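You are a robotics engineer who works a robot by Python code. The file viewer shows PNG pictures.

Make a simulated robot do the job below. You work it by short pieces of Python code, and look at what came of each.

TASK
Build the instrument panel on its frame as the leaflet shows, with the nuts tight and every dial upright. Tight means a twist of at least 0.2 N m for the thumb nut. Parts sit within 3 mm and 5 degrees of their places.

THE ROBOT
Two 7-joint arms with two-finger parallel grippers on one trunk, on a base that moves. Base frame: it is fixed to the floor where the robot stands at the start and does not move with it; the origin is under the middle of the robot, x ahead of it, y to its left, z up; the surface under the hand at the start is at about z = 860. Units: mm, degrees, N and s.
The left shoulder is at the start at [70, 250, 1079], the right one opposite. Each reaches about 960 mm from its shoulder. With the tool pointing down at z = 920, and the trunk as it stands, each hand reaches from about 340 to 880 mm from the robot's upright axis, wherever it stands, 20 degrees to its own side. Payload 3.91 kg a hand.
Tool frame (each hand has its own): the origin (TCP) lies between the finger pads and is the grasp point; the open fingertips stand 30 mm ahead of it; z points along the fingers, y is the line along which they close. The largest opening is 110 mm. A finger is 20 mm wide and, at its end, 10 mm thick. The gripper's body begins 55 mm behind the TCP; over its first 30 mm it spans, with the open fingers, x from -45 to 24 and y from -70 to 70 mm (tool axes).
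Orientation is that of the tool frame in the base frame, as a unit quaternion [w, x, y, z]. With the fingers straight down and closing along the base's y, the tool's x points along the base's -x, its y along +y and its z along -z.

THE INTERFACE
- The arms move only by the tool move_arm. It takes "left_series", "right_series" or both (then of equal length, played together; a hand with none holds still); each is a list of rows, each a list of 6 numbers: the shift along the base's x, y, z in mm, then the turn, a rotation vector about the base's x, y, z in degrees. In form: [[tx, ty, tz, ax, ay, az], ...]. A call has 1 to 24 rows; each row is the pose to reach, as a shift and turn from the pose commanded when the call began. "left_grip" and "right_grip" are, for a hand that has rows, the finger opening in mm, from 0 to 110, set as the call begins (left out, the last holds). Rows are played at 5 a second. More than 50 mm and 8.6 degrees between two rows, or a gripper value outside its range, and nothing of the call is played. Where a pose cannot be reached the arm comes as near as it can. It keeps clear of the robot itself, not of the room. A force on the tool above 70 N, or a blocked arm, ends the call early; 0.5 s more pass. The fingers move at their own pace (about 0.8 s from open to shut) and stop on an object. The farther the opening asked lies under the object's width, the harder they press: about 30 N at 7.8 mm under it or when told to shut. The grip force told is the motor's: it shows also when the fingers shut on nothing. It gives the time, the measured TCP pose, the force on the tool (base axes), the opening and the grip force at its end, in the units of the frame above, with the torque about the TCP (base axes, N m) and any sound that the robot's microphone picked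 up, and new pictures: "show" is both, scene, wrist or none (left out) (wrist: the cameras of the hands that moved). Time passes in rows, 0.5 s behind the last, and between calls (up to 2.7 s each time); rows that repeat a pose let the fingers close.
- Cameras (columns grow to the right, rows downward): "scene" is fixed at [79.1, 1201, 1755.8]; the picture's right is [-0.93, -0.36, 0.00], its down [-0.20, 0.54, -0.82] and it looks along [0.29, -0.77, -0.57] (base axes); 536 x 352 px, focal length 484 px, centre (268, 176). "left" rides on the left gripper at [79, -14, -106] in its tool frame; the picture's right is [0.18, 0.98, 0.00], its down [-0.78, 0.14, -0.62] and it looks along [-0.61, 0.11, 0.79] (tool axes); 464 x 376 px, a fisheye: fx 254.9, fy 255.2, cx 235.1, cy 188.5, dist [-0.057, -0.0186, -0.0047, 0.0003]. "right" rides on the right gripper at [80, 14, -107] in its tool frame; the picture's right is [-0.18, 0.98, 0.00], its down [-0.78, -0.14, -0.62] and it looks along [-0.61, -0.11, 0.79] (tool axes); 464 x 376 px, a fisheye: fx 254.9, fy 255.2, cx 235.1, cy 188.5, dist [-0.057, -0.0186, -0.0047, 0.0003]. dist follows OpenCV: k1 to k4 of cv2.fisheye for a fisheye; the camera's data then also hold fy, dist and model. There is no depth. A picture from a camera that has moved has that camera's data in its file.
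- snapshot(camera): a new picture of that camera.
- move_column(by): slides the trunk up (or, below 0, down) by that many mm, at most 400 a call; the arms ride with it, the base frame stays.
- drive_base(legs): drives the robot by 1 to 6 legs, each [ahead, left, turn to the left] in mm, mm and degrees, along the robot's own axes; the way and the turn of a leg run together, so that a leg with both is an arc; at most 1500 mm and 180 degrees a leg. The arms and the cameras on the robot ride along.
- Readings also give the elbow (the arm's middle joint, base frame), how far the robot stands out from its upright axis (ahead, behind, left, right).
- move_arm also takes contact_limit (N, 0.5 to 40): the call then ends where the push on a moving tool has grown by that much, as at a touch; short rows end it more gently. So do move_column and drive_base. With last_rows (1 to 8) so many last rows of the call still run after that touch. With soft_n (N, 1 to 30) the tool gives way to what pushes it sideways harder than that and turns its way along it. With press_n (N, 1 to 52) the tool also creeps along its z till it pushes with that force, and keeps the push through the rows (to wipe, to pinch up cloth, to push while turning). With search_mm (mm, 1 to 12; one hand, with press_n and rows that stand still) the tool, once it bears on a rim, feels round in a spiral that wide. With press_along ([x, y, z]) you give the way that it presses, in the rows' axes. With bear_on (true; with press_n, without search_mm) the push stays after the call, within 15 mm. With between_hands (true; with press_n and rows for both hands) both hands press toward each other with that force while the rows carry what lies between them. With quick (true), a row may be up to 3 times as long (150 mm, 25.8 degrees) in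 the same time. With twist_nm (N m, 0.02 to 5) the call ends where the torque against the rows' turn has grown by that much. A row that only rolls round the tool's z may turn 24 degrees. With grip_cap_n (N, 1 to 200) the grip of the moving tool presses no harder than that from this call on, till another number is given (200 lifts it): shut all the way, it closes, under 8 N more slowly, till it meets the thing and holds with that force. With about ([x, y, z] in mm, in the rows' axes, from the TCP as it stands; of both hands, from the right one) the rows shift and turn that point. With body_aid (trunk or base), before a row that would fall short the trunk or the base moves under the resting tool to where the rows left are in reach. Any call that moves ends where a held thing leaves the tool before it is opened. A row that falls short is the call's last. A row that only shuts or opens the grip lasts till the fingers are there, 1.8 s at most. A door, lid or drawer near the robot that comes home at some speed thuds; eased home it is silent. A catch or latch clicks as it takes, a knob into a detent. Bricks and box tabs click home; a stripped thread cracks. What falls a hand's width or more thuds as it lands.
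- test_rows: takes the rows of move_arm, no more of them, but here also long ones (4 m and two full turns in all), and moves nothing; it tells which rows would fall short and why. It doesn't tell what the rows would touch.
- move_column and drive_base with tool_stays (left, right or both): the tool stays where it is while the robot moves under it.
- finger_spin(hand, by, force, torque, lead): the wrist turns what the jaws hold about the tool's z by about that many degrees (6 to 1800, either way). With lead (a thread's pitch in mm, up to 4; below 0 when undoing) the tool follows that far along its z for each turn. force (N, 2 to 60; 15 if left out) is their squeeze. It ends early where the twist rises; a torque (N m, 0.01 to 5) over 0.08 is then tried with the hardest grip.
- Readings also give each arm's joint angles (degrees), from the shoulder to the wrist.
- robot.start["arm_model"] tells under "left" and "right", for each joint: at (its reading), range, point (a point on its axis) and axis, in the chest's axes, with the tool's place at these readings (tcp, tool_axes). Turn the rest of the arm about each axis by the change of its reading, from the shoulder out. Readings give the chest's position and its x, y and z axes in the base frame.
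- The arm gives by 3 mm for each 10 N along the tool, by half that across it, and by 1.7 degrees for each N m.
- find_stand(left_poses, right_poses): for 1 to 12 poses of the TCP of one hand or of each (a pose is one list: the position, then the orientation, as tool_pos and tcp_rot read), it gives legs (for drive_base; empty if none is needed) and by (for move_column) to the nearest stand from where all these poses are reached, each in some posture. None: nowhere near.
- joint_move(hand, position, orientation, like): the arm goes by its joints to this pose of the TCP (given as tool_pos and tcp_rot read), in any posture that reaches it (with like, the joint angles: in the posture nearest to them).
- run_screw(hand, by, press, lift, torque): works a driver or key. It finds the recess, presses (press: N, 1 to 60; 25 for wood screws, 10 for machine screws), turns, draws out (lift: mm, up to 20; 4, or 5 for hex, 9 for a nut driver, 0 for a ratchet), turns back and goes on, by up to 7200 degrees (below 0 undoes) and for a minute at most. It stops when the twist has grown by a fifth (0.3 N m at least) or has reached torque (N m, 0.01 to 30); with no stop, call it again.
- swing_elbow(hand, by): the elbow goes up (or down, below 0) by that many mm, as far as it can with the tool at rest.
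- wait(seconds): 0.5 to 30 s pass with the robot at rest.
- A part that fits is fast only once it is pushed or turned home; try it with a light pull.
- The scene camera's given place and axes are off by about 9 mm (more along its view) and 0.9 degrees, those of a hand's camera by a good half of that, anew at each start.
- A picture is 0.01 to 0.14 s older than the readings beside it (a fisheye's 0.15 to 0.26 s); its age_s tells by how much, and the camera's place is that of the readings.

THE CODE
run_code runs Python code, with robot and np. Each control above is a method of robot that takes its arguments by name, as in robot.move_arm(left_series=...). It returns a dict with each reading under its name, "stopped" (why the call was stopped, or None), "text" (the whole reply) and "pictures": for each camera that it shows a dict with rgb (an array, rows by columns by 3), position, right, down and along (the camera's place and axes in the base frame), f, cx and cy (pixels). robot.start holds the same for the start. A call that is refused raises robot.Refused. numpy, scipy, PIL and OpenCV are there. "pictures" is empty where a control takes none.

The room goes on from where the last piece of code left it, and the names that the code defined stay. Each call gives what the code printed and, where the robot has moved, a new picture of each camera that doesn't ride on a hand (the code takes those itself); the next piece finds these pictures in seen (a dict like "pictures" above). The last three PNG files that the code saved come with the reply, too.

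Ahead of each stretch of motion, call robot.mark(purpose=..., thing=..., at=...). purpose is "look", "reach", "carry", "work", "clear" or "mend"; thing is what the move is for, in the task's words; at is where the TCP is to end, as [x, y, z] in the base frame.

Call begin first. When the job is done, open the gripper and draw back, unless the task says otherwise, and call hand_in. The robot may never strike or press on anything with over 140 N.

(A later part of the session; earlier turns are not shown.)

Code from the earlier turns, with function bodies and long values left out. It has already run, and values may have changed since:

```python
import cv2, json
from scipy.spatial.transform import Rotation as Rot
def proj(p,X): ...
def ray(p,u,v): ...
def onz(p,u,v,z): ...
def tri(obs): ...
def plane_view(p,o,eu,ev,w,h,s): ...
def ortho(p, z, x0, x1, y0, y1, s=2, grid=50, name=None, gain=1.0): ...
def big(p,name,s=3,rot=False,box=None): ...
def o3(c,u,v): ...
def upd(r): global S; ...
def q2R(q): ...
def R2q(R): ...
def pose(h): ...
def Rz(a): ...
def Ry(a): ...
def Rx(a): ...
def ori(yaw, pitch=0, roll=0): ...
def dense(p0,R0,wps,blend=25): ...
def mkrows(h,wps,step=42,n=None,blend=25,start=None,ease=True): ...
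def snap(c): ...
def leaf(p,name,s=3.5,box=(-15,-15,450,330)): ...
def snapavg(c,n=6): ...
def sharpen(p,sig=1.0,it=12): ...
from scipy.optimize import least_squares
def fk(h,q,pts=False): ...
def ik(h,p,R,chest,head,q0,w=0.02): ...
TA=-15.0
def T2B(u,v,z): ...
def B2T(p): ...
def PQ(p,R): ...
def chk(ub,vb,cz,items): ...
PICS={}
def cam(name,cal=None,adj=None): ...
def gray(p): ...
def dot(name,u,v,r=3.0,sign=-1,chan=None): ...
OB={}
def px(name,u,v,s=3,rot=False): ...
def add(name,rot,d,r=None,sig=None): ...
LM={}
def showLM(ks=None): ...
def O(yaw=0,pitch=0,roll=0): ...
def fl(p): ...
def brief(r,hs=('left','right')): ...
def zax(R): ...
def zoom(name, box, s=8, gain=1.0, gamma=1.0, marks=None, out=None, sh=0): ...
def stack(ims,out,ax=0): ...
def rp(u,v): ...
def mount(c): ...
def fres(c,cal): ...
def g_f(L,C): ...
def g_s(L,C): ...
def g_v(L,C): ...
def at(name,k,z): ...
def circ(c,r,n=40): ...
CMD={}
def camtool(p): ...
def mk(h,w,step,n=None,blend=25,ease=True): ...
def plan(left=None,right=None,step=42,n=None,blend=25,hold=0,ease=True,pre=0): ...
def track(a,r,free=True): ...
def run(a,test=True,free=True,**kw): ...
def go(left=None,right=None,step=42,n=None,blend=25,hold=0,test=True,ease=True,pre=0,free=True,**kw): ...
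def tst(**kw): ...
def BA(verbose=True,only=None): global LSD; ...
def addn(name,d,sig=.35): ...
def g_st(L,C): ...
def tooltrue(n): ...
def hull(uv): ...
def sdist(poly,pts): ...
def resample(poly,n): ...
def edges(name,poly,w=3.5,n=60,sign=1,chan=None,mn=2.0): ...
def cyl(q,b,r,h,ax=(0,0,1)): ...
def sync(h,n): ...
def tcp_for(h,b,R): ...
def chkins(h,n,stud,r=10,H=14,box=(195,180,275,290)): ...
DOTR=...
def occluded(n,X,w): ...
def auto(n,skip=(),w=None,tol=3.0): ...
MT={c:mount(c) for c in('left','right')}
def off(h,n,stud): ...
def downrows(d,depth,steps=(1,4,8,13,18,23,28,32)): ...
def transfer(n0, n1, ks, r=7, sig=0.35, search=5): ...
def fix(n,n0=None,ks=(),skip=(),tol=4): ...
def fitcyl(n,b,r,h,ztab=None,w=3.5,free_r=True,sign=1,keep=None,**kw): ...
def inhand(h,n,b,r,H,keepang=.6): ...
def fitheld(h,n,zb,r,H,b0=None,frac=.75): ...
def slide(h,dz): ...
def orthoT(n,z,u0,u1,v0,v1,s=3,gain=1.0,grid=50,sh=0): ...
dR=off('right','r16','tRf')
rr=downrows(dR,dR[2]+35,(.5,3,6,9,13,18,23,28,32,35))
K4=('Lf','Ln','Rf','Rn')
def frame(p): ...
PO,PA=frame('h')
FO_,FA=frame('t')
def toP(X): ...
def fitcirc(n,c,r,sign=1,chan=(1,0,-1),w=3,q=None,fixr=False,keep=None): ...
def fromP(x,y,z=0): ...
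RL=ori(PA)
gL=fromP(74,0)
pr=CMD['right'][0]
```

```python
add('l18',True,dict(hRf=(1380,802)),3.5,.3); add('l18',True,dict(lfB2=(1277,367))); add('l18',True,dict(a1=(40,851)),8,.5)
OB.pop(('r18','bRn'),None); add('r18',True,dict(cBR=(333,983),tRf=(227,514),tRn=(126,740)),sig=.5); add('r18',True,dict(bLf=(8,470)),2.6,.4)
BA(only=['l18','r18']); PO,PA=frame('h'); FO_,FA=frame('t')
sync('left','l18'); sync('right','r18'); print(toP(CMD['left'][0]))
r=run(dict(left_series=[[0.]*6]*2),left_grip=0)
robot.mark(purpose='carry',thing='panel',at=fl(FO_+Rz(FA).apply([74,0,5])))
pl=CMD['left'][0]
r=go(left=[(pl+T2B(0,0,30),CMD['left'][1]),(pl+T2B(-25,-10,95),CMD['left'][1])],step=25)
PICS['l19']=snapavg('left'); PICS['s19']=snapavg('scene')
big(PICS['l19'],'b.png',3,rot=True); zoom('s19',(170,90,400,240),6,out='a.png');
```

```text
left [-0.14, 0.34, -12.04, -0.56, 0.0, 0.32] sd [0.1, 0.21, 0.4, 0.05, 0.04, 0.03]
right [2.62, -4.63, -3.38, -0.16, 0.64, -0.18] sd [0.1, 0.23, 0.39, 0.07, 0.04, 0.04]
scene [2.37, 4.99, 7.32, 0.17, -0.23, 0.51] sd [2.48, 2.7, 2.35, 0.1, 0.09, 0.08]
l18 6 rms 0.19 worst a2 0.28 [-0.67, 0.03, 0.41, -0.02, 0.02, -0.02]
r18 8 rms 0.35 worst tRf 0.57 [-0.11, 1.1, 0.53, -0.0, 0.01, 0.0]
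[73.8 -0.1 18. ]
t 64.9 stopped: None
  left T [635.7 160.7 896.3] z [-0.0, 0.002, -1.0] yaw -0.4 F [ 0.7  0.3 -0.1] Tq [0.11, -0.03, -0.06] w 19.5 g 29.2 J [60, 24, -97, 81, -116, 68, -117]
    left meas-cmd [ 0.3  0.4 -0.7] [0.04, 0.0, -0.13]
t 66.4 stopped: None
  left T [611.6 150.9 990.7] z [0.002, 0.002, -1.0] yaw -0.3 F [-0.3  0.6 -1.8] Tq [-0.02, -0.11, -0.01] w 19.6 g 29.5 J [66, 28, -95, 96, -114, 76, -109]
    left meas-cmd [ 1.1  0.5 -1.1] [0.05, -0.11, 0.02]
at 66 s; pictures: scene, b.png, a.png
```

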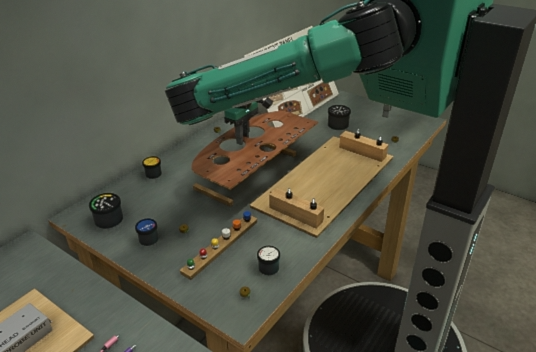

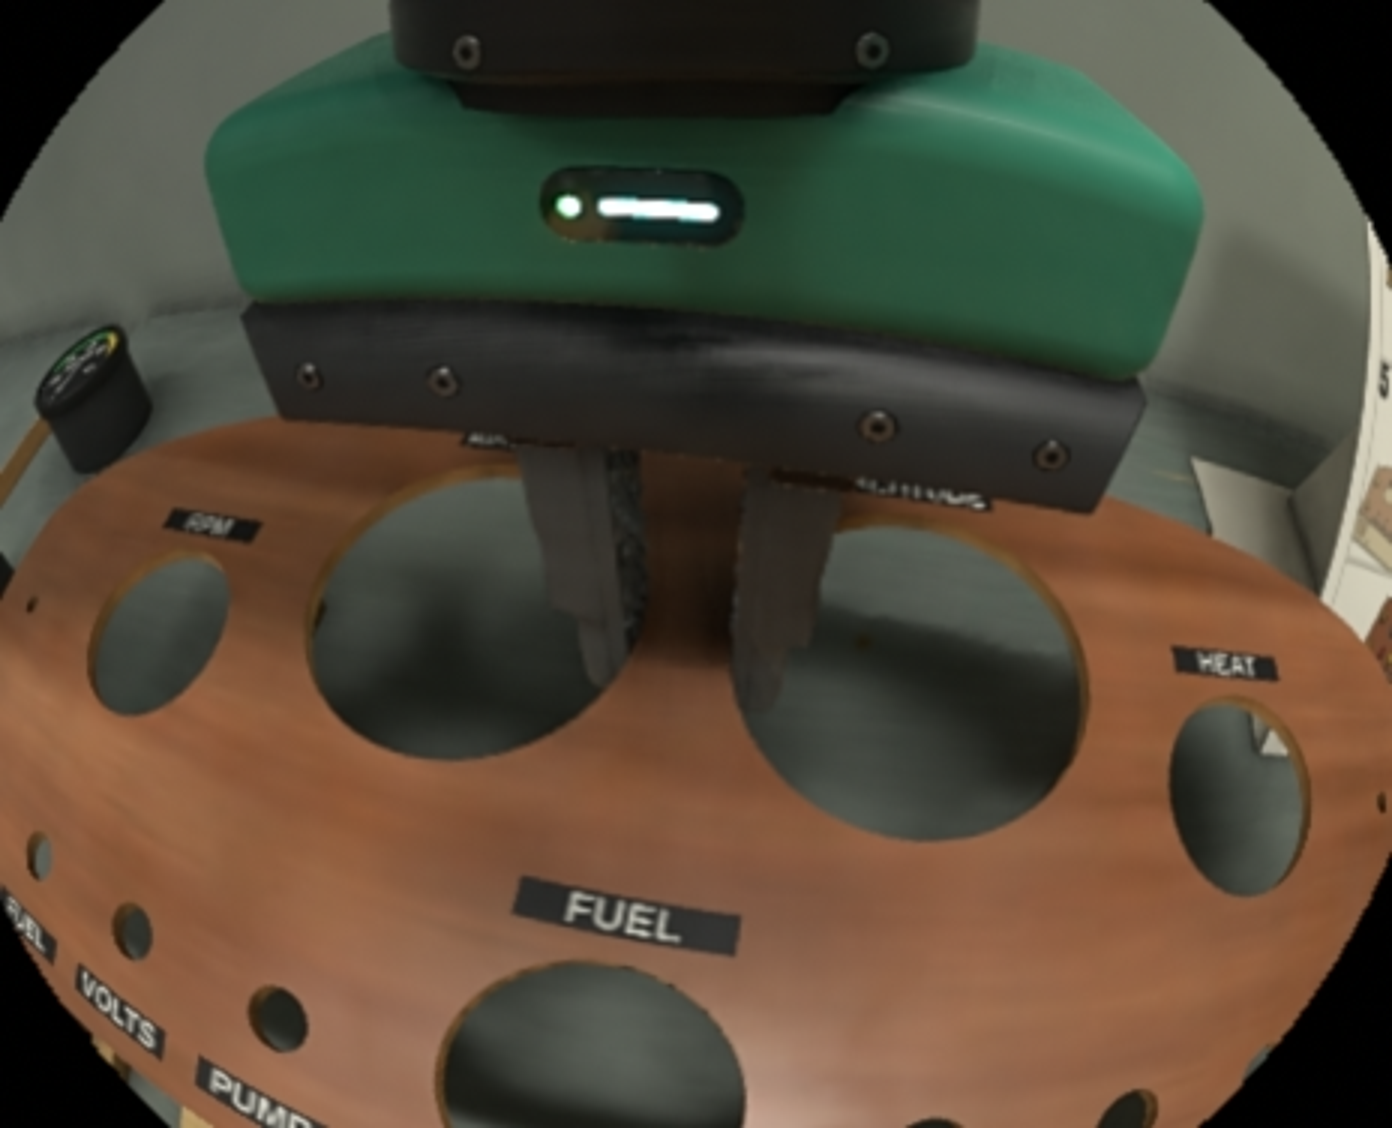

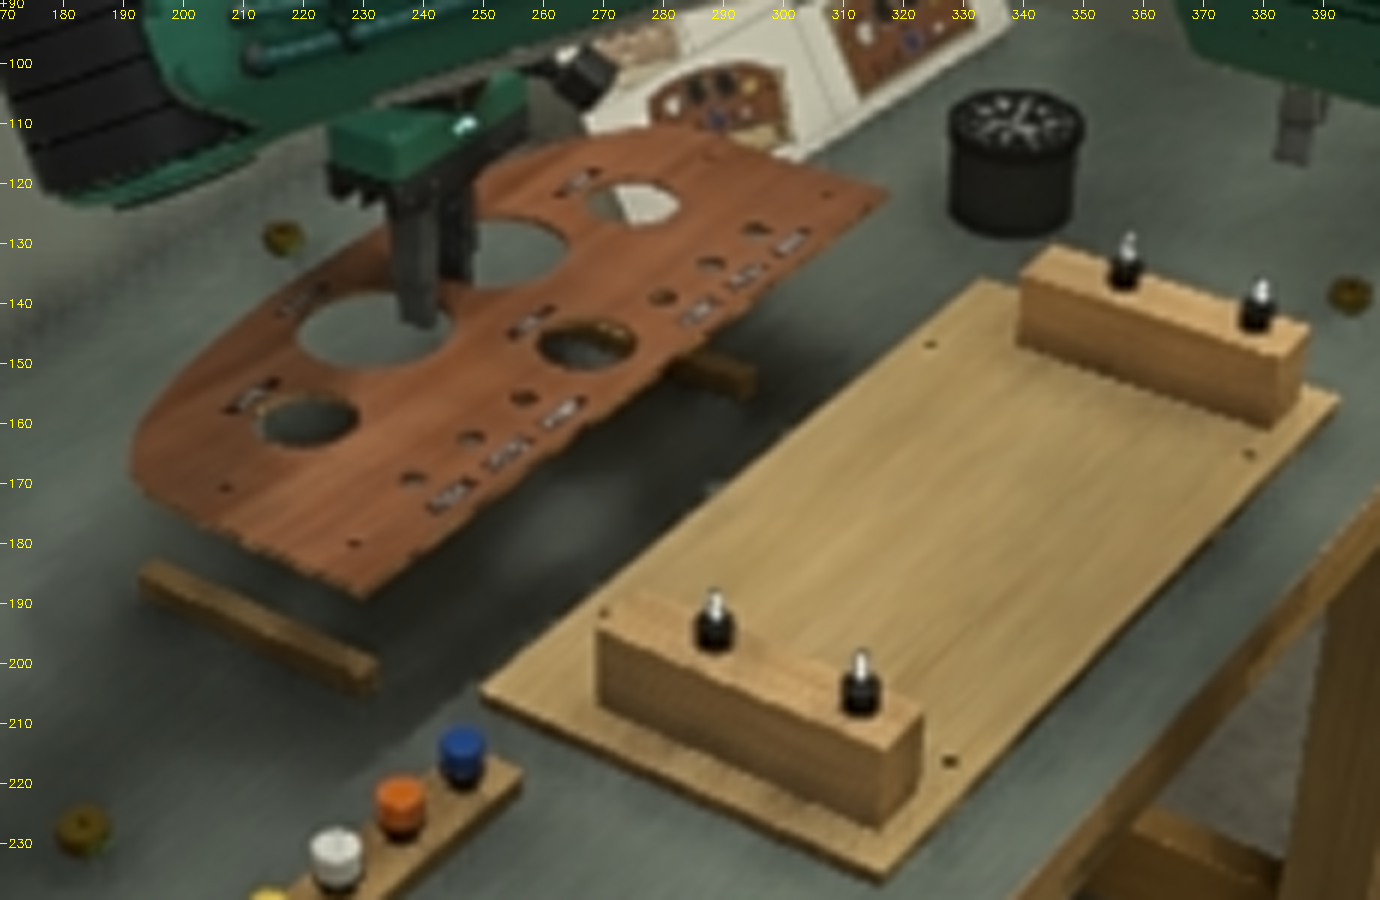

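```python
def match(n0,n1,a,b=None,r=7,search=5,k=6):
    g0=gray(PICS[n0]).astype(np.float32); g1=gray(PICS[n1]).astype(np.float32); b=a if b is None else b
    T=cv2.getRectSubPix(g0,(2*r+1,2*r+1),(float(a[0]),float(a[1]))); I=cv2.getRectSubPix(g1,(2*(r+search)+1,)*2,(float(b[0]),float(b[1])))
    T=cv2.resize(T,None,fx=k,fy=k,interpolation=cv2.INTER_CUBIC); I=cv2.resize(I,None,fx=k,fy=k,interpolation=cv2.INTER_CUBIC)
    m=cv2.matchTemplate(I,T,cv2.TM_CCOEFF_NORMED); _,mx,_,loc=cv2.minMaxLoc(m); x,y=loc; dx=dy=0
    if 0<x<m.shape[1]-1 and 0<y<m.shape[0]-1:
        dx=.5*(m[y,x-1]-m[y,x+1])/(m[y,x-1]-2*m[y,x]+m[y,x+1]); dy=.5*(m[y-1,x]-m[y+1,x])/(m[y-1,x]-2*m[y,x]+m[y+1,x])
    return np.array([b[0]+(x+dx)/k-search,b[1]+(y+dy)/k-search]),mx
PF=[px('l18',u,v,3,True) for u,v in[(185,518),(245,526),(1190,660),(1260,668),(535,895),(625,912),(720,928),(100,985),(140,1030),(225,1078),(30,920),(35,600),(1378,802)]]
PFr=[6]*11+[3,3]
PF3=np.array([toP(onz(cam('l18'),*a,PO[2])) for a in PF])
def panel_in_hand(n):
    m=cam(MT['left']); obs=[match('l18',n,a,r=r_,search=5) for a,r_ in zip(PF,PFr)]
    ok=np.array([o[1]>.8 for o in obs]); uv=np.array([o[0] for o in obs])
    t,R=tooltrue('l18'); R0=R.inv()*Rz(PA); t0=R.inv().apply(PO-t)
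    def T(x): return t0+R0.apply(x[:3]),R0*Rot.from_rotvec(np.radians(x[3:]))
    def f(x):
        tt,RR_=T(x); return (proj(m,tt+RR_.apply(PF3[ok]))-uv[ok]).ravel()
    s=least_squares(f,np.zeros(6),loss='soft_l1',f_scale=.2); print(n,'shift/turn vs before grip',np.round(s.x,2).tolist(),'rms %.2f'%np.sqrt(np.mean(s.fun**2)),ok.sum())
    return T(s.x)
tP,RP=panel_in_hand('l19')
def tool_for_panel(o,ang): 
    R=Rz(ang)*RP.inv(); return o-R.apply(tP),R
eL,RLs=tool_for_panel(FO_+[0,0,6+8],FA); print(B2T(eL),np.degrees((RLs*ori(FA).inv()).as_rotvec()))
sync('left','l19'); pl=CMD['left'][0]
tst(left=[(eL+T2B(40,10,8),RLs),(eL,RLs),(eL-[0,0,30],RLs)])
r=go(left=[(eL+T2B(40,10,8),RLs),(eL,RLs)],step=28,hold=2)
PICS['l20']=snapavg('left'); PICS['r20']=snapavg('right'); PICS['s20']=snapavg('scene')
big(PICS['l20'],'b.png',3,rot=True); big(PICS['r20'],'c.png',3,rot=True); zoom('s20',(240,110,400,240),8,out='a.png');
```

```text
l19 shift/turn vs before grip [-0.99, -0.31, 0.71, -0.07, -0.11, 0.2] rms 0.07 13
[390.7  62.6 983.1] [ 0.2  0.1 -0. ]
8 every row is in reach
t 68.8 stopped: None
  left T [390.8  61.2 983.8] z [-0.002, -0.0, -1.0] yaw -0.6 F [-0.3  0.3 -2.3] Tq [-0.03, -0.1, -0.01] w 19.6 g 29.6 J [57, 19, -103, 118, -129, 86, -76]
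    left meas-cmd [ 0.  -1.4  0.7] [-0.16, -0.01, -0.12]
at 69 s; pictures: scene, b.png, c.png, a.png
```

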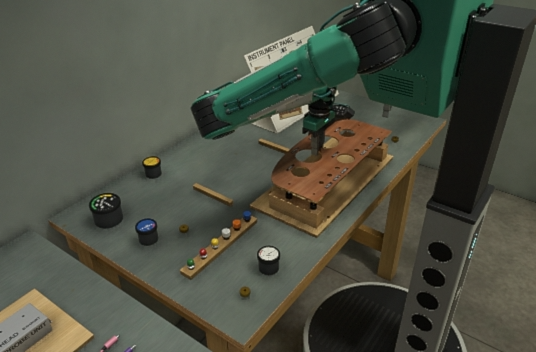

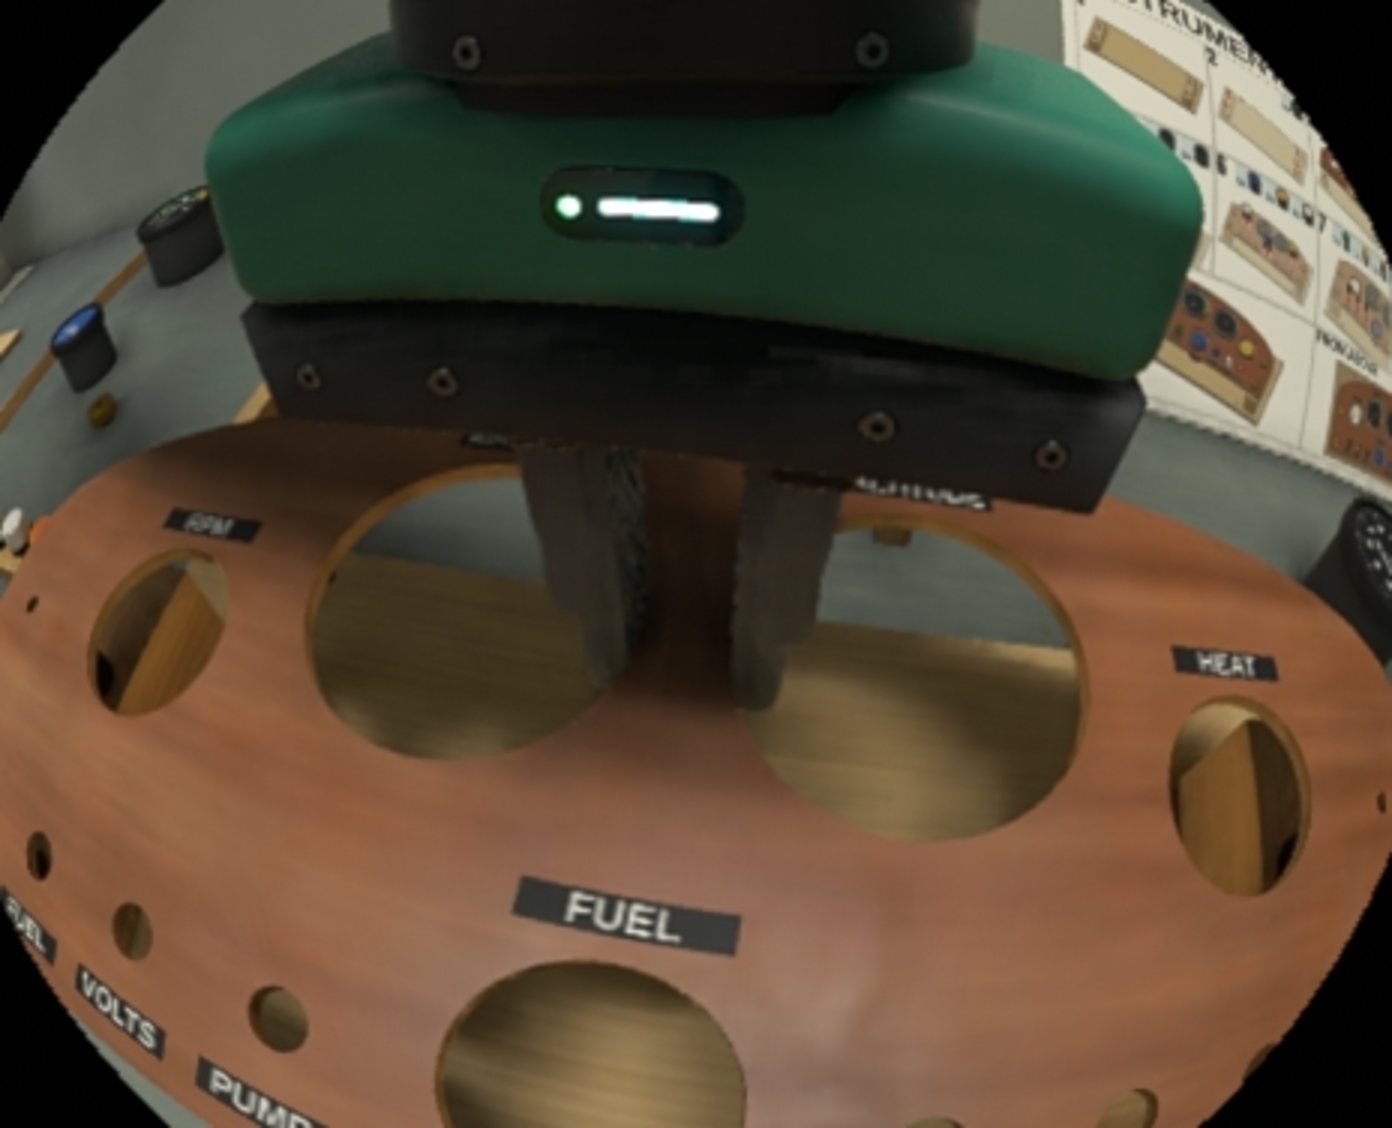

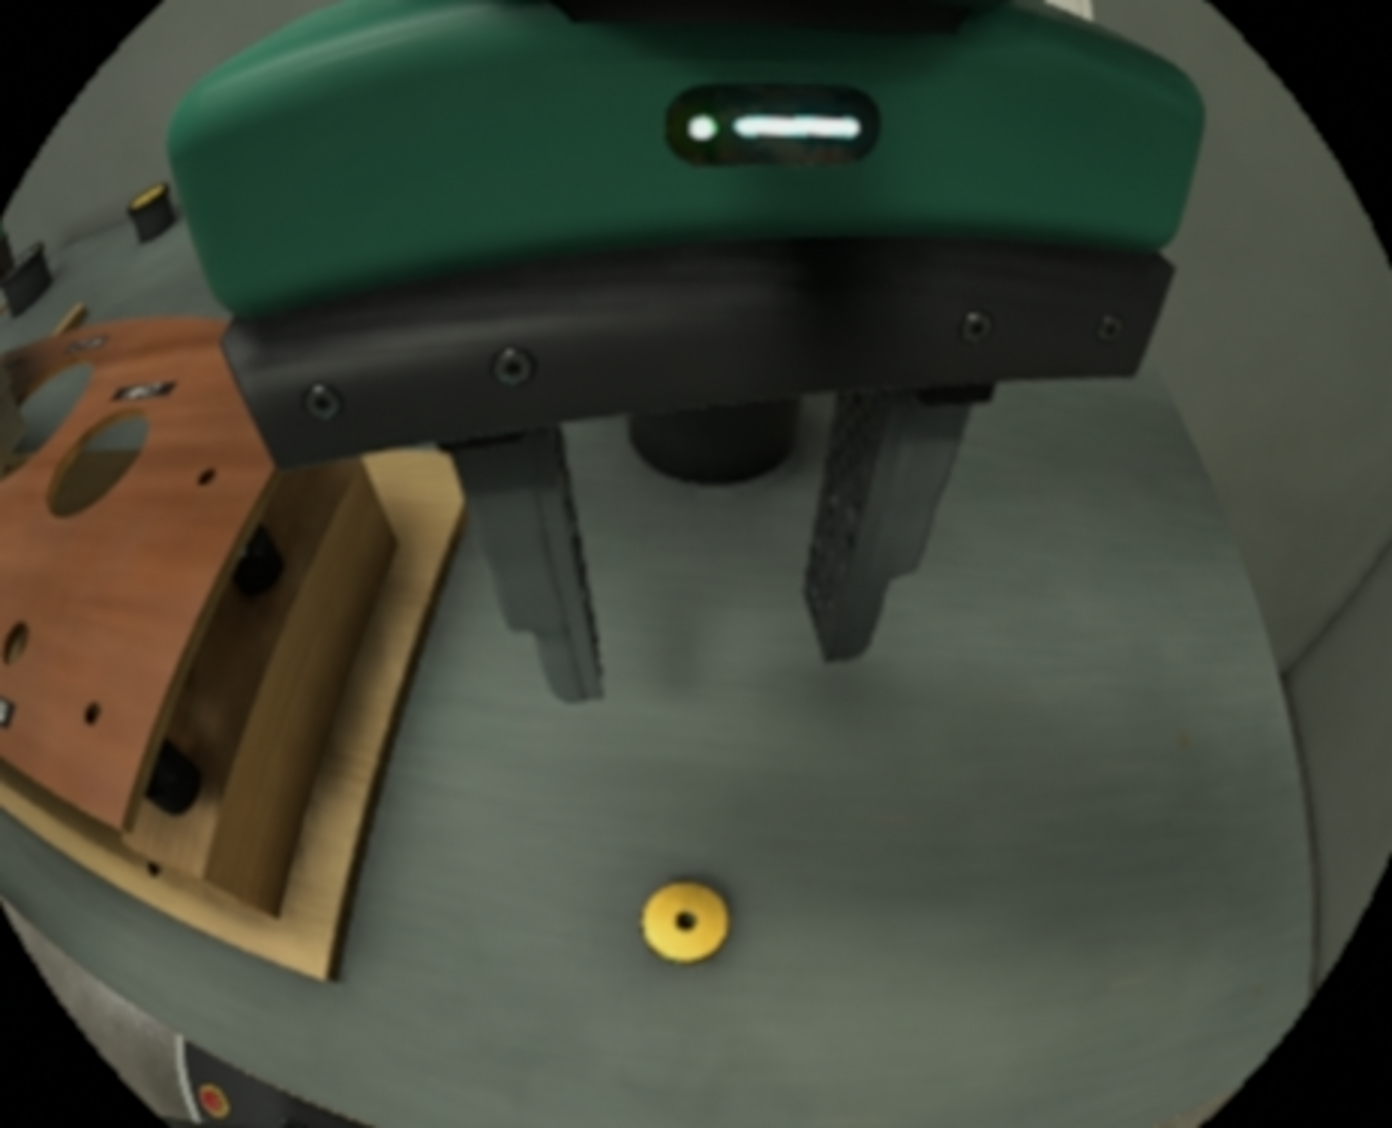

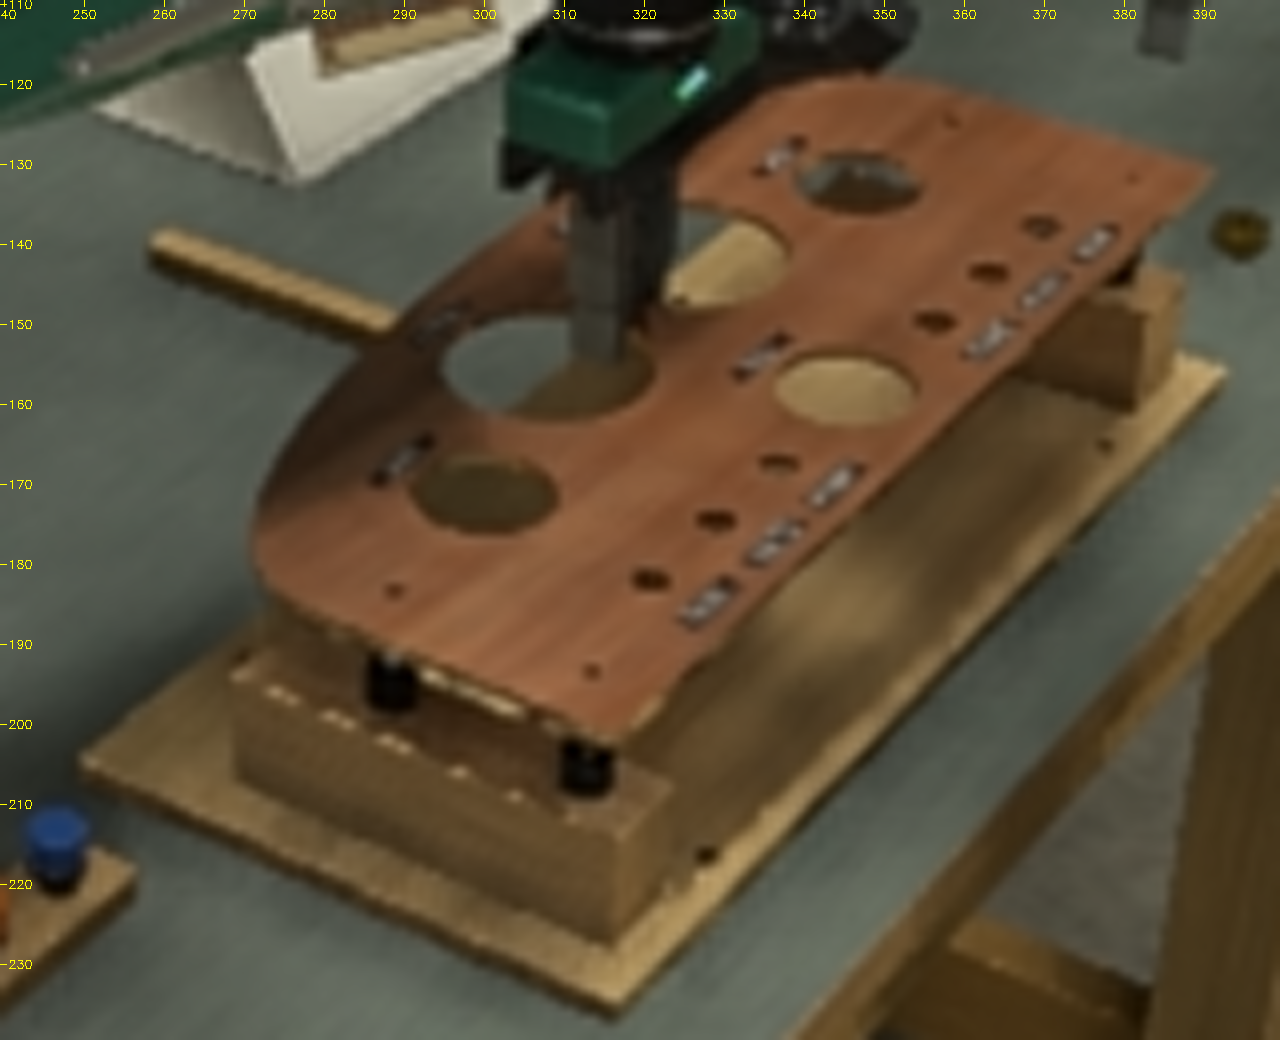

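```python
PM={'hLf':(40,205),'hLn':(-40,205),'hRf':(40,-205),'hRn':(-40,-205),'a1':(-29,148),'a2':(-29,104),'a3':(-29,60),'a4':(-29,-60),'a5':(-29,-104),'a6':(-29,-148)}
for k in list(DOTR):
    if k[0] in 'ha': DOTR.pop(k)
transfer('r18','r20',['cBR','n4t'],r=6)
uv=dot('r20',*px('r20',685,920,3,True),5); OB[('r20','n4t')]=(*uv,.2)
add('l20',True,dict(bLf=(333,578)),2.6,.4); add('l20',True,dict(n2=(103,405)),2.2,.8)
BA(only=['l20','r20']); FO_,FA=frame('t')
tP,RP=panel_in_hand('l20')
def panel_pose(ln,rn,sn,verbose=True):
    t,R=tooltrue(ln); o0=t+R.apply(tP); R0=R*RP; ob=[]
    for n,ks in((rn,['hRf','hRn']),(sn,['hLf','hLn','a1','a2','a3','a4','a5'])):
        if n is None: continue
        for k in ks:
            X=o0+R0.apply([*PM[k],0]); q=cam(n); uv=proj(q,X); b=dot(n,*uv,(2.4 if k[0]=='h' else 3.2) if n[0]=='s' else 5)
            if b is not None and np.hypot(*(b-uv))<3: ob.append((q,k,np.array(b),.25 if n[0]=='s' else .3,n)); print('  ',n,k,np.round(b-uv,2).tolist(),end='')
    print()
    def T(x): return o0+x[:3],Rot.from_rotvec(np.radians(x[3:]))*R0
    def f(x):
        o,RR_=T(x); e=[(proj(q,o+RR_.apply([*PM[k],0]))-b)/sg for q,k,b,sg,n in ob]
        return np.r_[np.ravel(e),x/np.array([.6,.6,.6,.1,.1,.1])]
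    s=least_squares(f,np.zeros(6),loss='soft_l1'); o,RR_=T(s.x)
    print('adj',np.round(s.x,2).tolist(),'res',np.round(s.fun[:-6],1).tolist())
    for k in K4: print(k,'left only',B2T(o0+R0.apply([*PM['h'+k],-6])-LM['t'+k]),'all',B2T(o+RR_.apply([*PM['h'+k],-6])-LM['t'+k]))
    return o,RR_
o,RPW=panel_pose('l20','r20','s20')
```

```text
r20 transferred ['cBR', 'n4t']
left [-0.17, 0.32, -11.99, -0.56, 0.02, 0.31] sd [0.1, 0.21, 0.4, 0.05, 0.04, 0.03]
right [2.61, -4.65, -3.32, -0.17, 0.64, -0.19] sd [0.1, 0.23, 0.39, 0.07, 0.04, 0.04]
scene [2.59, 5.06, 7.36, 0.17, -0.24, 0.51] sd [2.47, 2.7, 2.35, 0.1, 0.09, 0.08]
l20 2 rms 0.54 worst bLf 0.73 [-0.01, 1.12, 0.6, 0.03, -0.01, 0.02]
r20 2 rms 0.29 worst cBR 0.40 [-0.75, 0.41, 0.02, 0.01, 0.01, -0.01]
l20 shift/turn vs before grip [-0.88, -0.38, 0.58, -0.06, -0.16, 0.2] rms 0.08 13
   r20 hRf [-0.77, 0.16]   r20 hRn [-0.16, -0.62]   s20 hLf [0.37, -0.23]   s20 hLn [0.47, -0.34]   s20 a1 [0.2, -0.28]   s20 a2 [0.29, -0.43]   s20 a3 [0.38, -0.61]   s20 a4 [0.18, -0.3]   s20 a5 [0.27, -0.37]
adj [-0.59, -1.09, 0.48, 0.0, 0.01, -0.02] res [0.8, -0.3, -0.6, 0.8, -0.2, -0.4, -0.6, 0.0, 0.4, -0.2, 0.1, 0.5, -0.3, 1.2, 0.4, 0.1, 0.1, 0.4]
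Lf left only [ 1.  -0.7  8.4] all [ 0.8 -1.9  8.9]
Ln left only [ 0.7 -0.4  8.2] all [ 0.5 -1.6  8.7]
Rf left only [-0.5 -0.5  9. ] all [-0.9 -1.7  9.5]
Rn left only [-0.8 -0.3  8.8] all [-1.2 -1.5  9.3]
at 69 s; pictures: none, as the robot has not moved
```

```python
def panel_fix(o,RPW,t,dv=0):
    # shift/turn of the tool that puts the panel level over the studs at its present height
    dR=Rz(FA)*RPW.inv(); tgt=np.r_[FO_[:2],o[2]]+T2B(0,dv,0)
    return tgt+dR.apply(t-o)-t,np.degrees(dR.as_rotvec())
sync('left','l20'); t=CMD['left'][0]
d,rv=panel_fix(o,RPW,t,-.2); print(B2T(d),np.round(rv,2).tolist())
rows=[fl(list(d-[0,0,z])+list(rv)) for z in(2,5,7.5,10,12,14,17,21,25,28,30)]
r=run(dict(left_series=rows),contact_limit=9)
PICS['l21']=snapavg('left'); PICS['r21']=snapavg('right'); PICS['s21']=snapavg('scene')
stack([zoom('r21',(0,120,130,310),5,1.4,.9),zoom('s21',(260,110,400,240),7)],'a.png',1)
```

```text
[ 0.2  1.8 -0.1] [0.11, 0.08, 0.23]
t 71.9 stopped: stopped in row 11 (left hand): the force on the tool changed by as much as was asked; the commanded pose now lies on the row's line, as far along as the tool got
  left T [390.3  63.1 957.5] z [-0.006, -0.001, -1.0] yaw -0.6 F [-2.1 -0.3 -0.2] Tq [-0.08, -0.02, 0.05] w 19.6 g 30.1 J [54, 19, -104, 115, -131, 84, -78]
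  !! ["stopped in row 11 (left hand): the force on the tool changed by as much as was asked; the commanded pose now lies on the row's line, as far along as the tool got"]
    left meas-cmd [-0.8 -0.6  3.8] [-0.17, 0.18, -0.14]
at 72 s; pictures: scene, a.png
```

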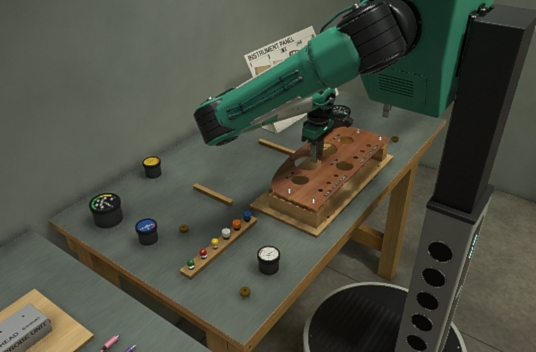

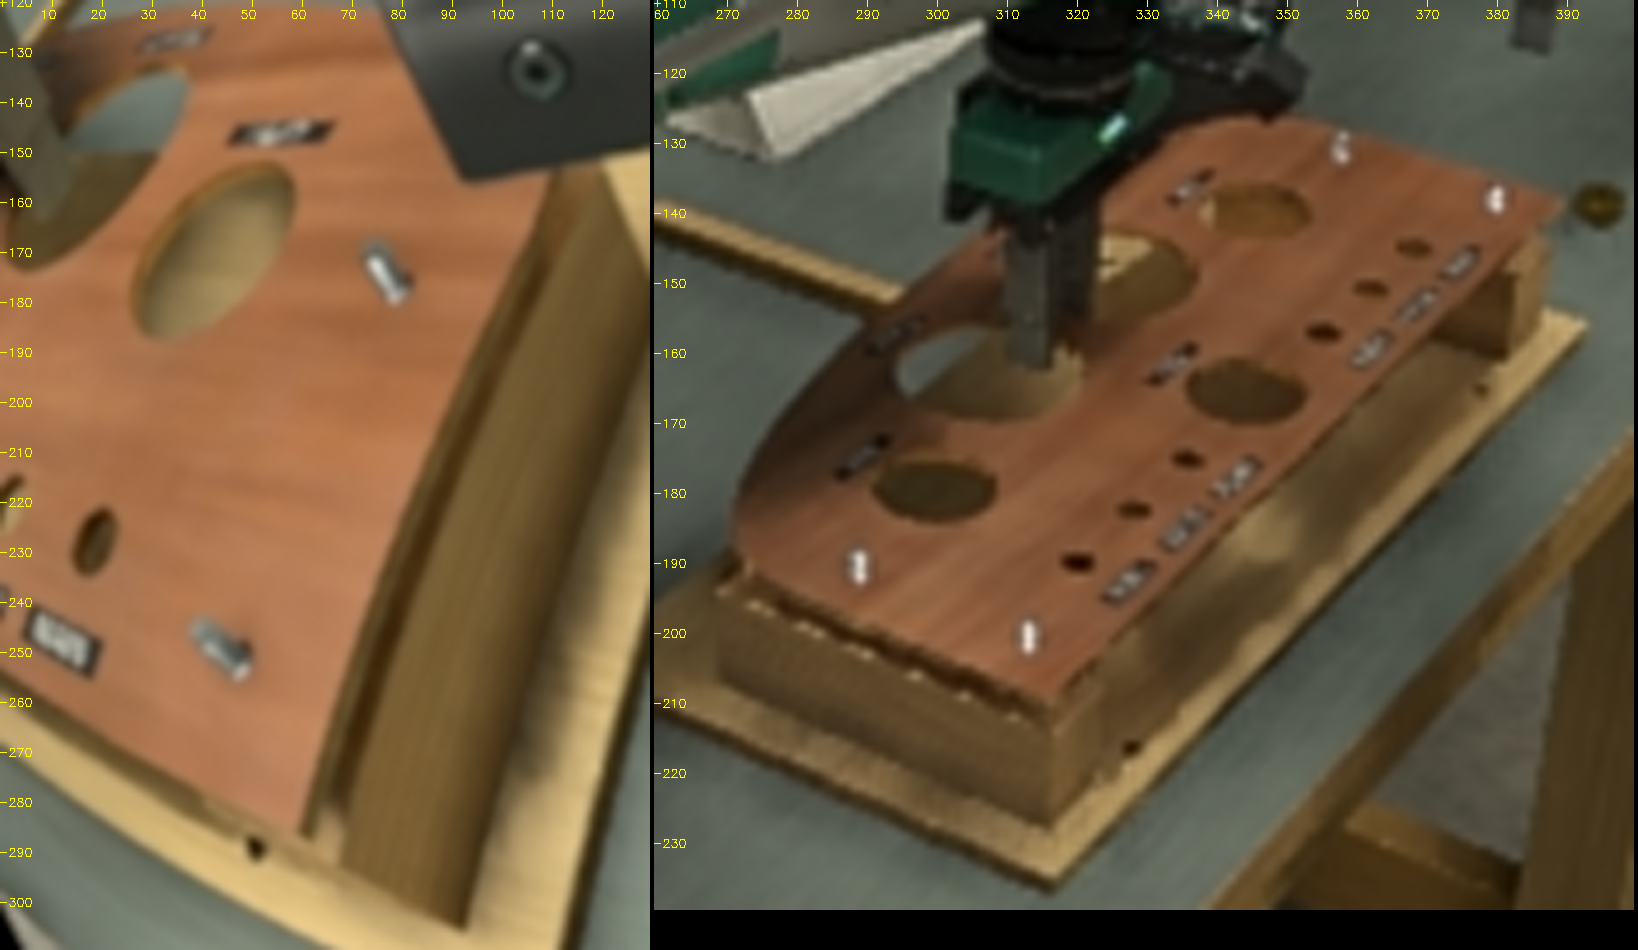

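```python
pl=CMD['left'][0]; R0=CMD['left'][1]
robot.mark(purpose='clear',thing='panel',at=fl(pl+[0,0,45]))
r=run(dict(left_series=[[0.]*6]),left_grip=48)
showLM(['n3','n4t','n2','n1t'])
RL=O(30); RR=O(15)
gL=np.r_[LM['n3'][:2],893]; gR=np.r_[LM['n4t'][:2],893]
robot.mark(purpose='reach',thing='thumb nuts',at=fl(gL))
r=go(left=[(pl+[0,0,48],R0),(T2B(365,300,1010),O(12)),(T2B(300,520,995),O(28)),(gL+[0,0,55],RL)],right=[(gR+[0,0,55],RR)],blend=30,right_grip=48)
PICS['l22']=snapavg('left'); PICS['r22']=snapavg('right'); PICS['s22']=snapavg('scene')
big(PICS['l22'],'b.png',3,rot=True); big(PICS['r22'],'c.png',3,rot=True)
```

```text
t 72.4 stopped: None
  left T [391.1  63.5 956.9] z [-0.006, -0.001, -1.0] yaw -0.6 F [ 0.2 -0.5  0.1] Tq [0.0, -0.01, -0.03] w 48.4 g 0.0 J [54, 19, -104, 115, -131, 84, -78]
    left meas-cmd [ 0.8  0.4 -0.6] [-0.17, 0.18, -0.14]
n3 [275.2 576.4 874.3] [0.7 1.  1.1]
n4t [ 275.4 -292.   873.9] [0.4 0.4 0.6]
n2 [551.9 494.1 874.8] [0.8 0.6 0.8]
n1t [845.9  16.  871.4] [0.9 0.9 1.1]
t 76.6 stopped: None
  left T [276.1 575.4 948.1] z [-0.001, -0.003, -1.0] yaw 30.2 F [0.4 0.4 0.2] Tq [-0.0, 0.04, -0.01] w 48.4 g 0.0 J [51, 98, -114, 121, -131, 37, -106]
  right T [ 276.3 -290.5  946. ] z [0.0, 0.0, -1.0] yaw 15.1 F [ 0.1 -0.7  0.7] Tq [-0.01, -0.02, -0.01] w 47.6 g 0.0 J [52, 79, -121, 135, -153, 55, -116]
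    left meas-cmd [ 0.9 -1.   0.1] [-0.15, 0.06, 0.17]
    right meas-cmd [ 0.8  1.5 -2. ] [0.0, -0.0, 0.11]
at 77 s; pictures: scene, b.png, c.png
```

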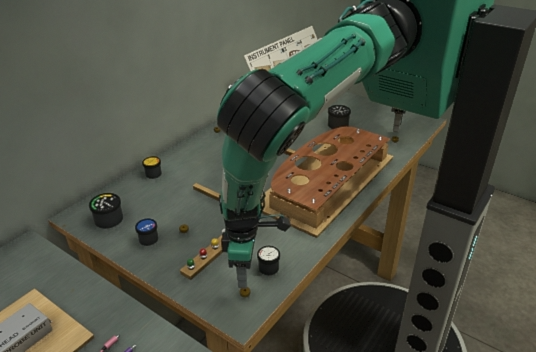

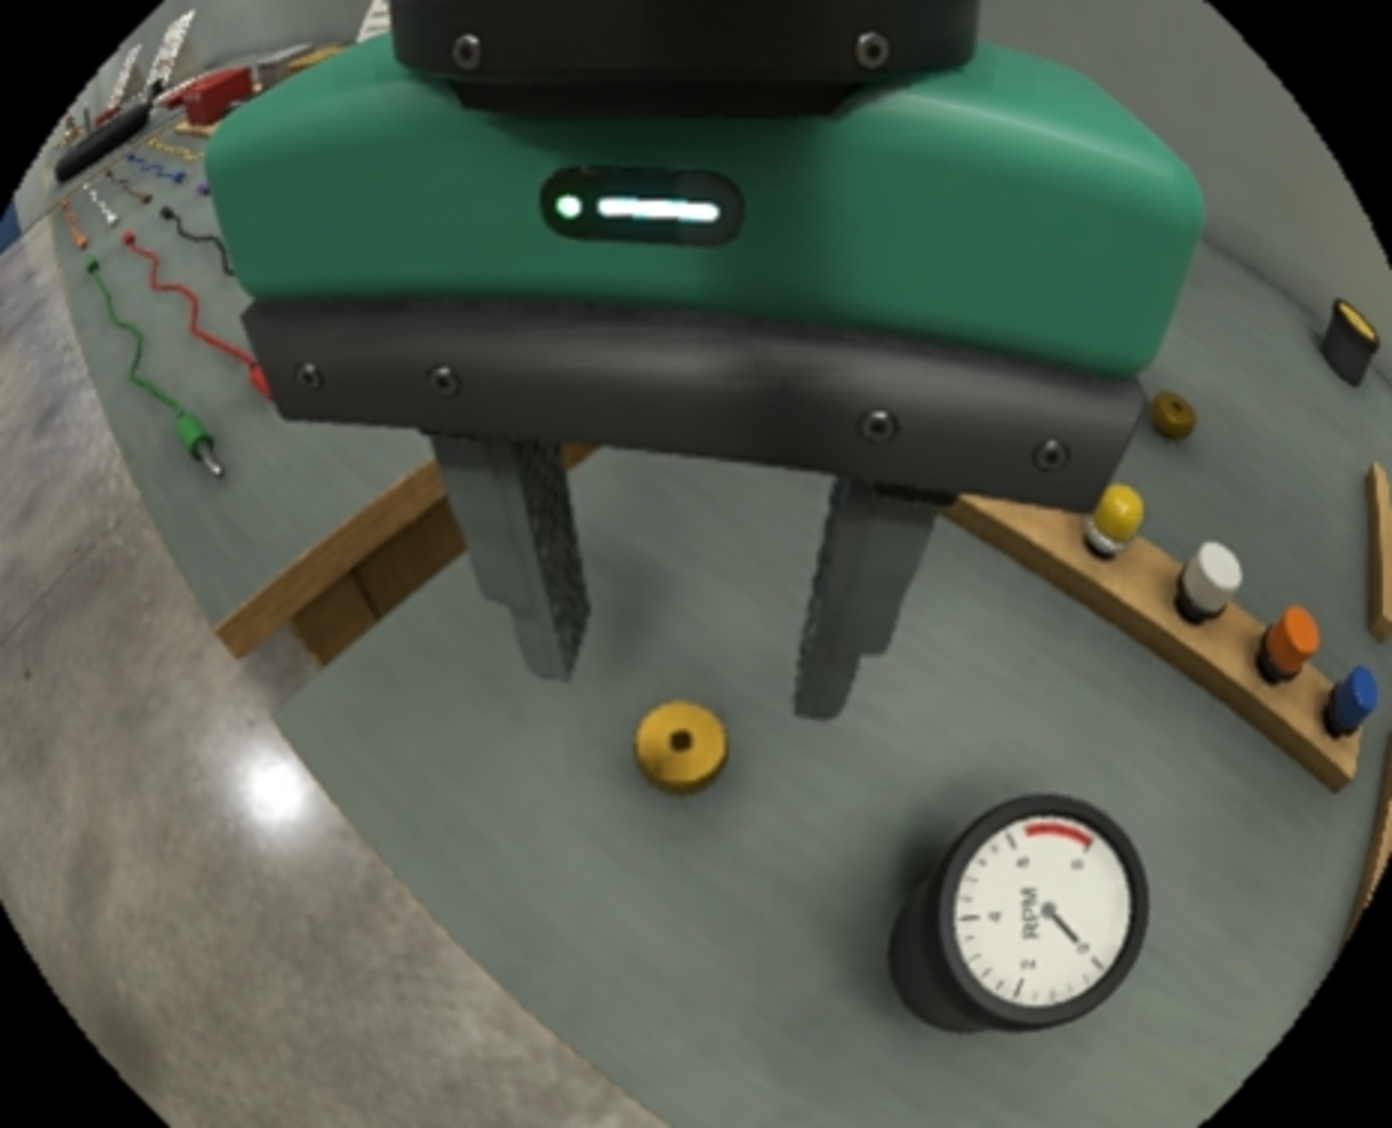

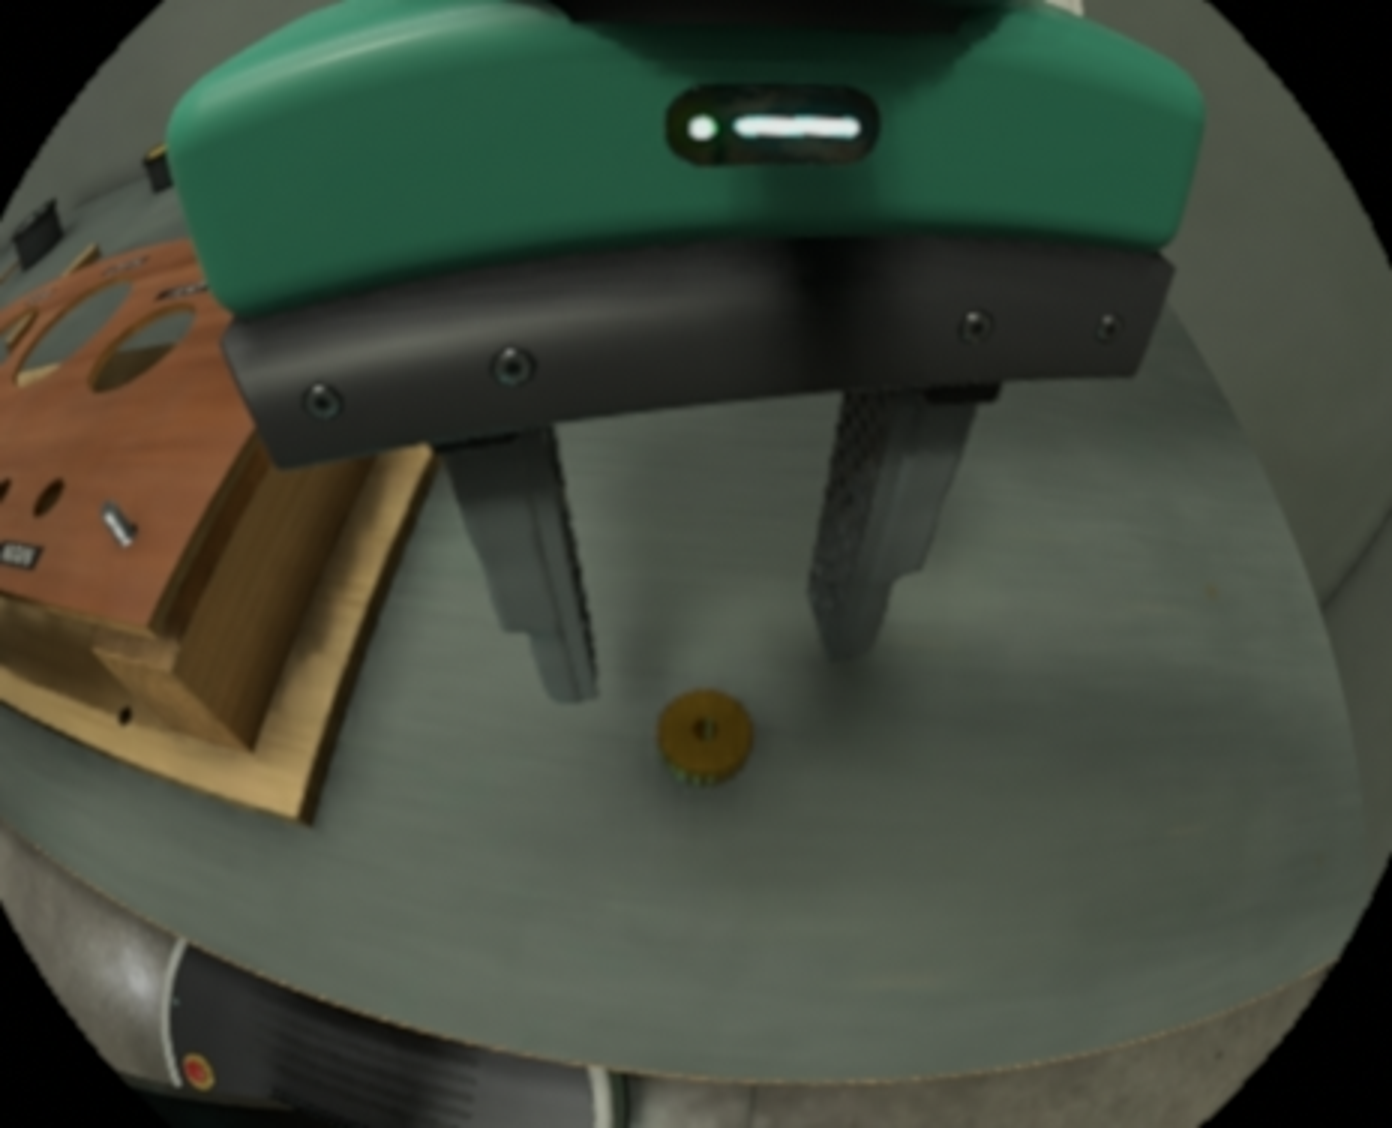

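```python
ZT=859.6
add('l22',True,dict(n3=(681,740)),5.2); add('l22',True,dict(n2=(1177,408)),2.5,.4)
add('r22',True,dict(n4t=(705,729)),5,.6); add('r22',True,dict(bRn=(125,716)),4,.3); add('r22',True,dict(cBR=(301,821),tRn=(108,509)),sig=.6)
BA(only=['l22','r22']); showLM(['n3','n4t','n2'])
for n,k in(('l22','n3'),('r22','n4t'),('r13','n1t'),('l3','n1t'),('r3','n4t')):
    q=cam(n); b=np.r_[LM[k][:2],ZT]
    E=edges(n,cyl(q,b,12.5,12),sign=-1,chan=(1,0,-1),n=80)
    s=least_squares(lambda x: sdist(cyl(q,np.r_[x[:2],ZT],x[2],x[3]),E),np.r_[b[:2],12.5,12],loss='soft_l1',f_scale=.3)
    print(n,B2T(np.r_[s.x[:2],0]),s.x[2:],np.sqrt(np.mean(s.fun**2)),len(E))
stack([zoom('l22',(200,220,255,275),10,1.3,.8),zoom('r22',(205,220,260,275),10,1.8,.8),zoom('r13',(295,205,340,250),10,2.2,.8)],'a.png',1)
```

```text
bad r22 n4t (228.33333333333334, 132.33333333333334) (np.float64(230.15157522665888), np.float64(132.43438351584038))
left [-0.16, 0.31, -12.15, -0.57, 0.02, 0.33] sd [0.1, 0.21, 0.38, 0.05, 0.04, 0.03]
right [2.63, -4.67, -3.47, -0.17, 0.64, -0.18] sd [0.1, 0.23, 0.38, 0.07, 0.04, 0.04]
scene [2.32, 5.19, 6.92, 0.17, -0.23, 0.52] sd [2.46, 2.69, 2.3, 0.1, 0.09, 0.08]
l22 2 rms 0.14 worst n2 0.19 [-0.59, -0.48, -0.22, -0.0, 0.01, -0.01]
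r22 3 rms 0.71 worst tRn 1.02 [0.17, 0.18, 0.73, 0.01, 0.0, 0.01]
n3 [275.4 576.9 874.2] [0.6 0.6 1. ]
n4t [ 275.3 -292.   874. ] [0.3 0.3 0.6]
n2 [552.2 494.5 874.7] [0.7 0.5 0.7]
l22 [277.9 579.2   0. ] [12.5  7.5] 0.33564980616475576 72
r22 [ 279.4 -291.7    0. ] [12.7  5.3] 0.298255124930816 67
r13 [847.5  15.6   0. ] [12.4  9.9] 0.1585454775944718 80
l3 [846.9  14.9   0. ] [12.3 10.4] 0.20043177958367564 80
r3 [ 275.9 -288.9    0. ] [13.3  3.7] 0.10673044905547123 80
at 77 s; pictures: a.png
```

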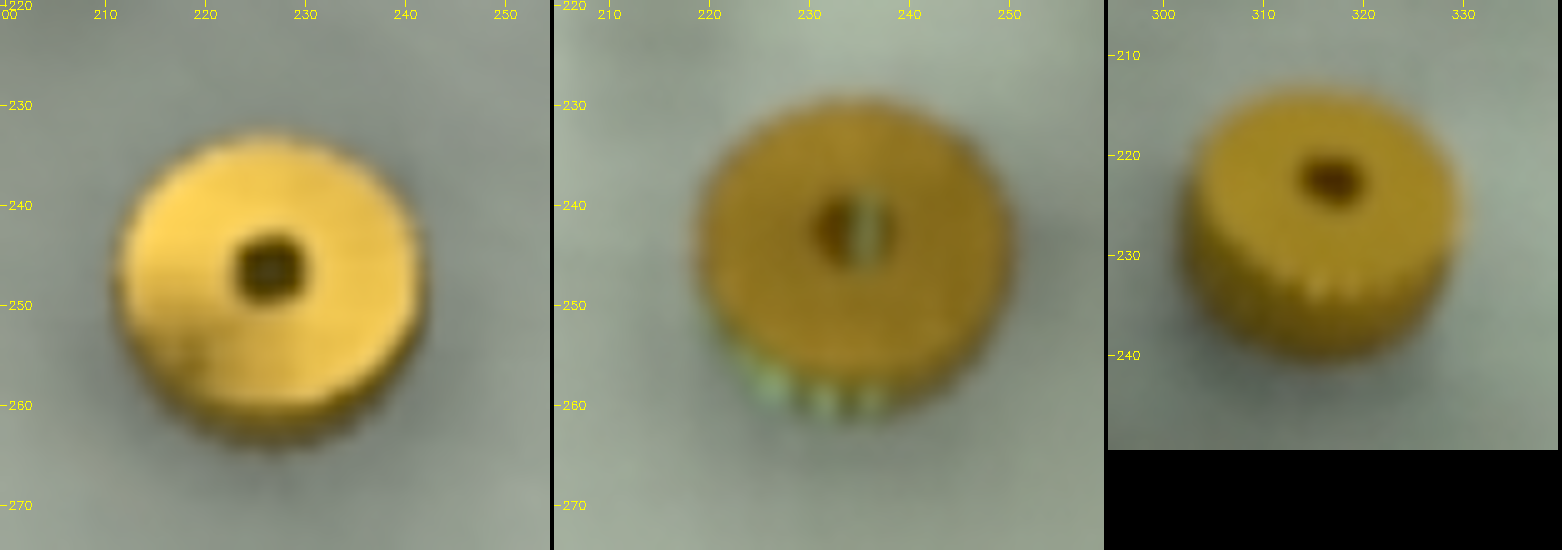

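```python
ims=[]
for n,k in(('l22','n2'),('l13','n2'),('r6','n4t'),('l3','n1t'),('r13','n1t'),('r10','n4t')):
    q=cam(n); c=LM[k]; uv=rp(*proj(q,c)); x0=max(0,int(uv[0])-18); y0=int(uv[1])-16
    ims.append((zoom(n,(x0,y0,x0+36,y0+40),7,2.3,.8),zoom(n,(x0,y0,x0+36,y0+40),7,2.3,.8,[proj(q,circ(c,12,24)),proj(q,circ(np.r_[c[:2],ZT],12,24))])))
stack([np.concatenate(i,0) for i in ims],'a.png',1)
```

```text
at 77 s; pictures: a.png
```

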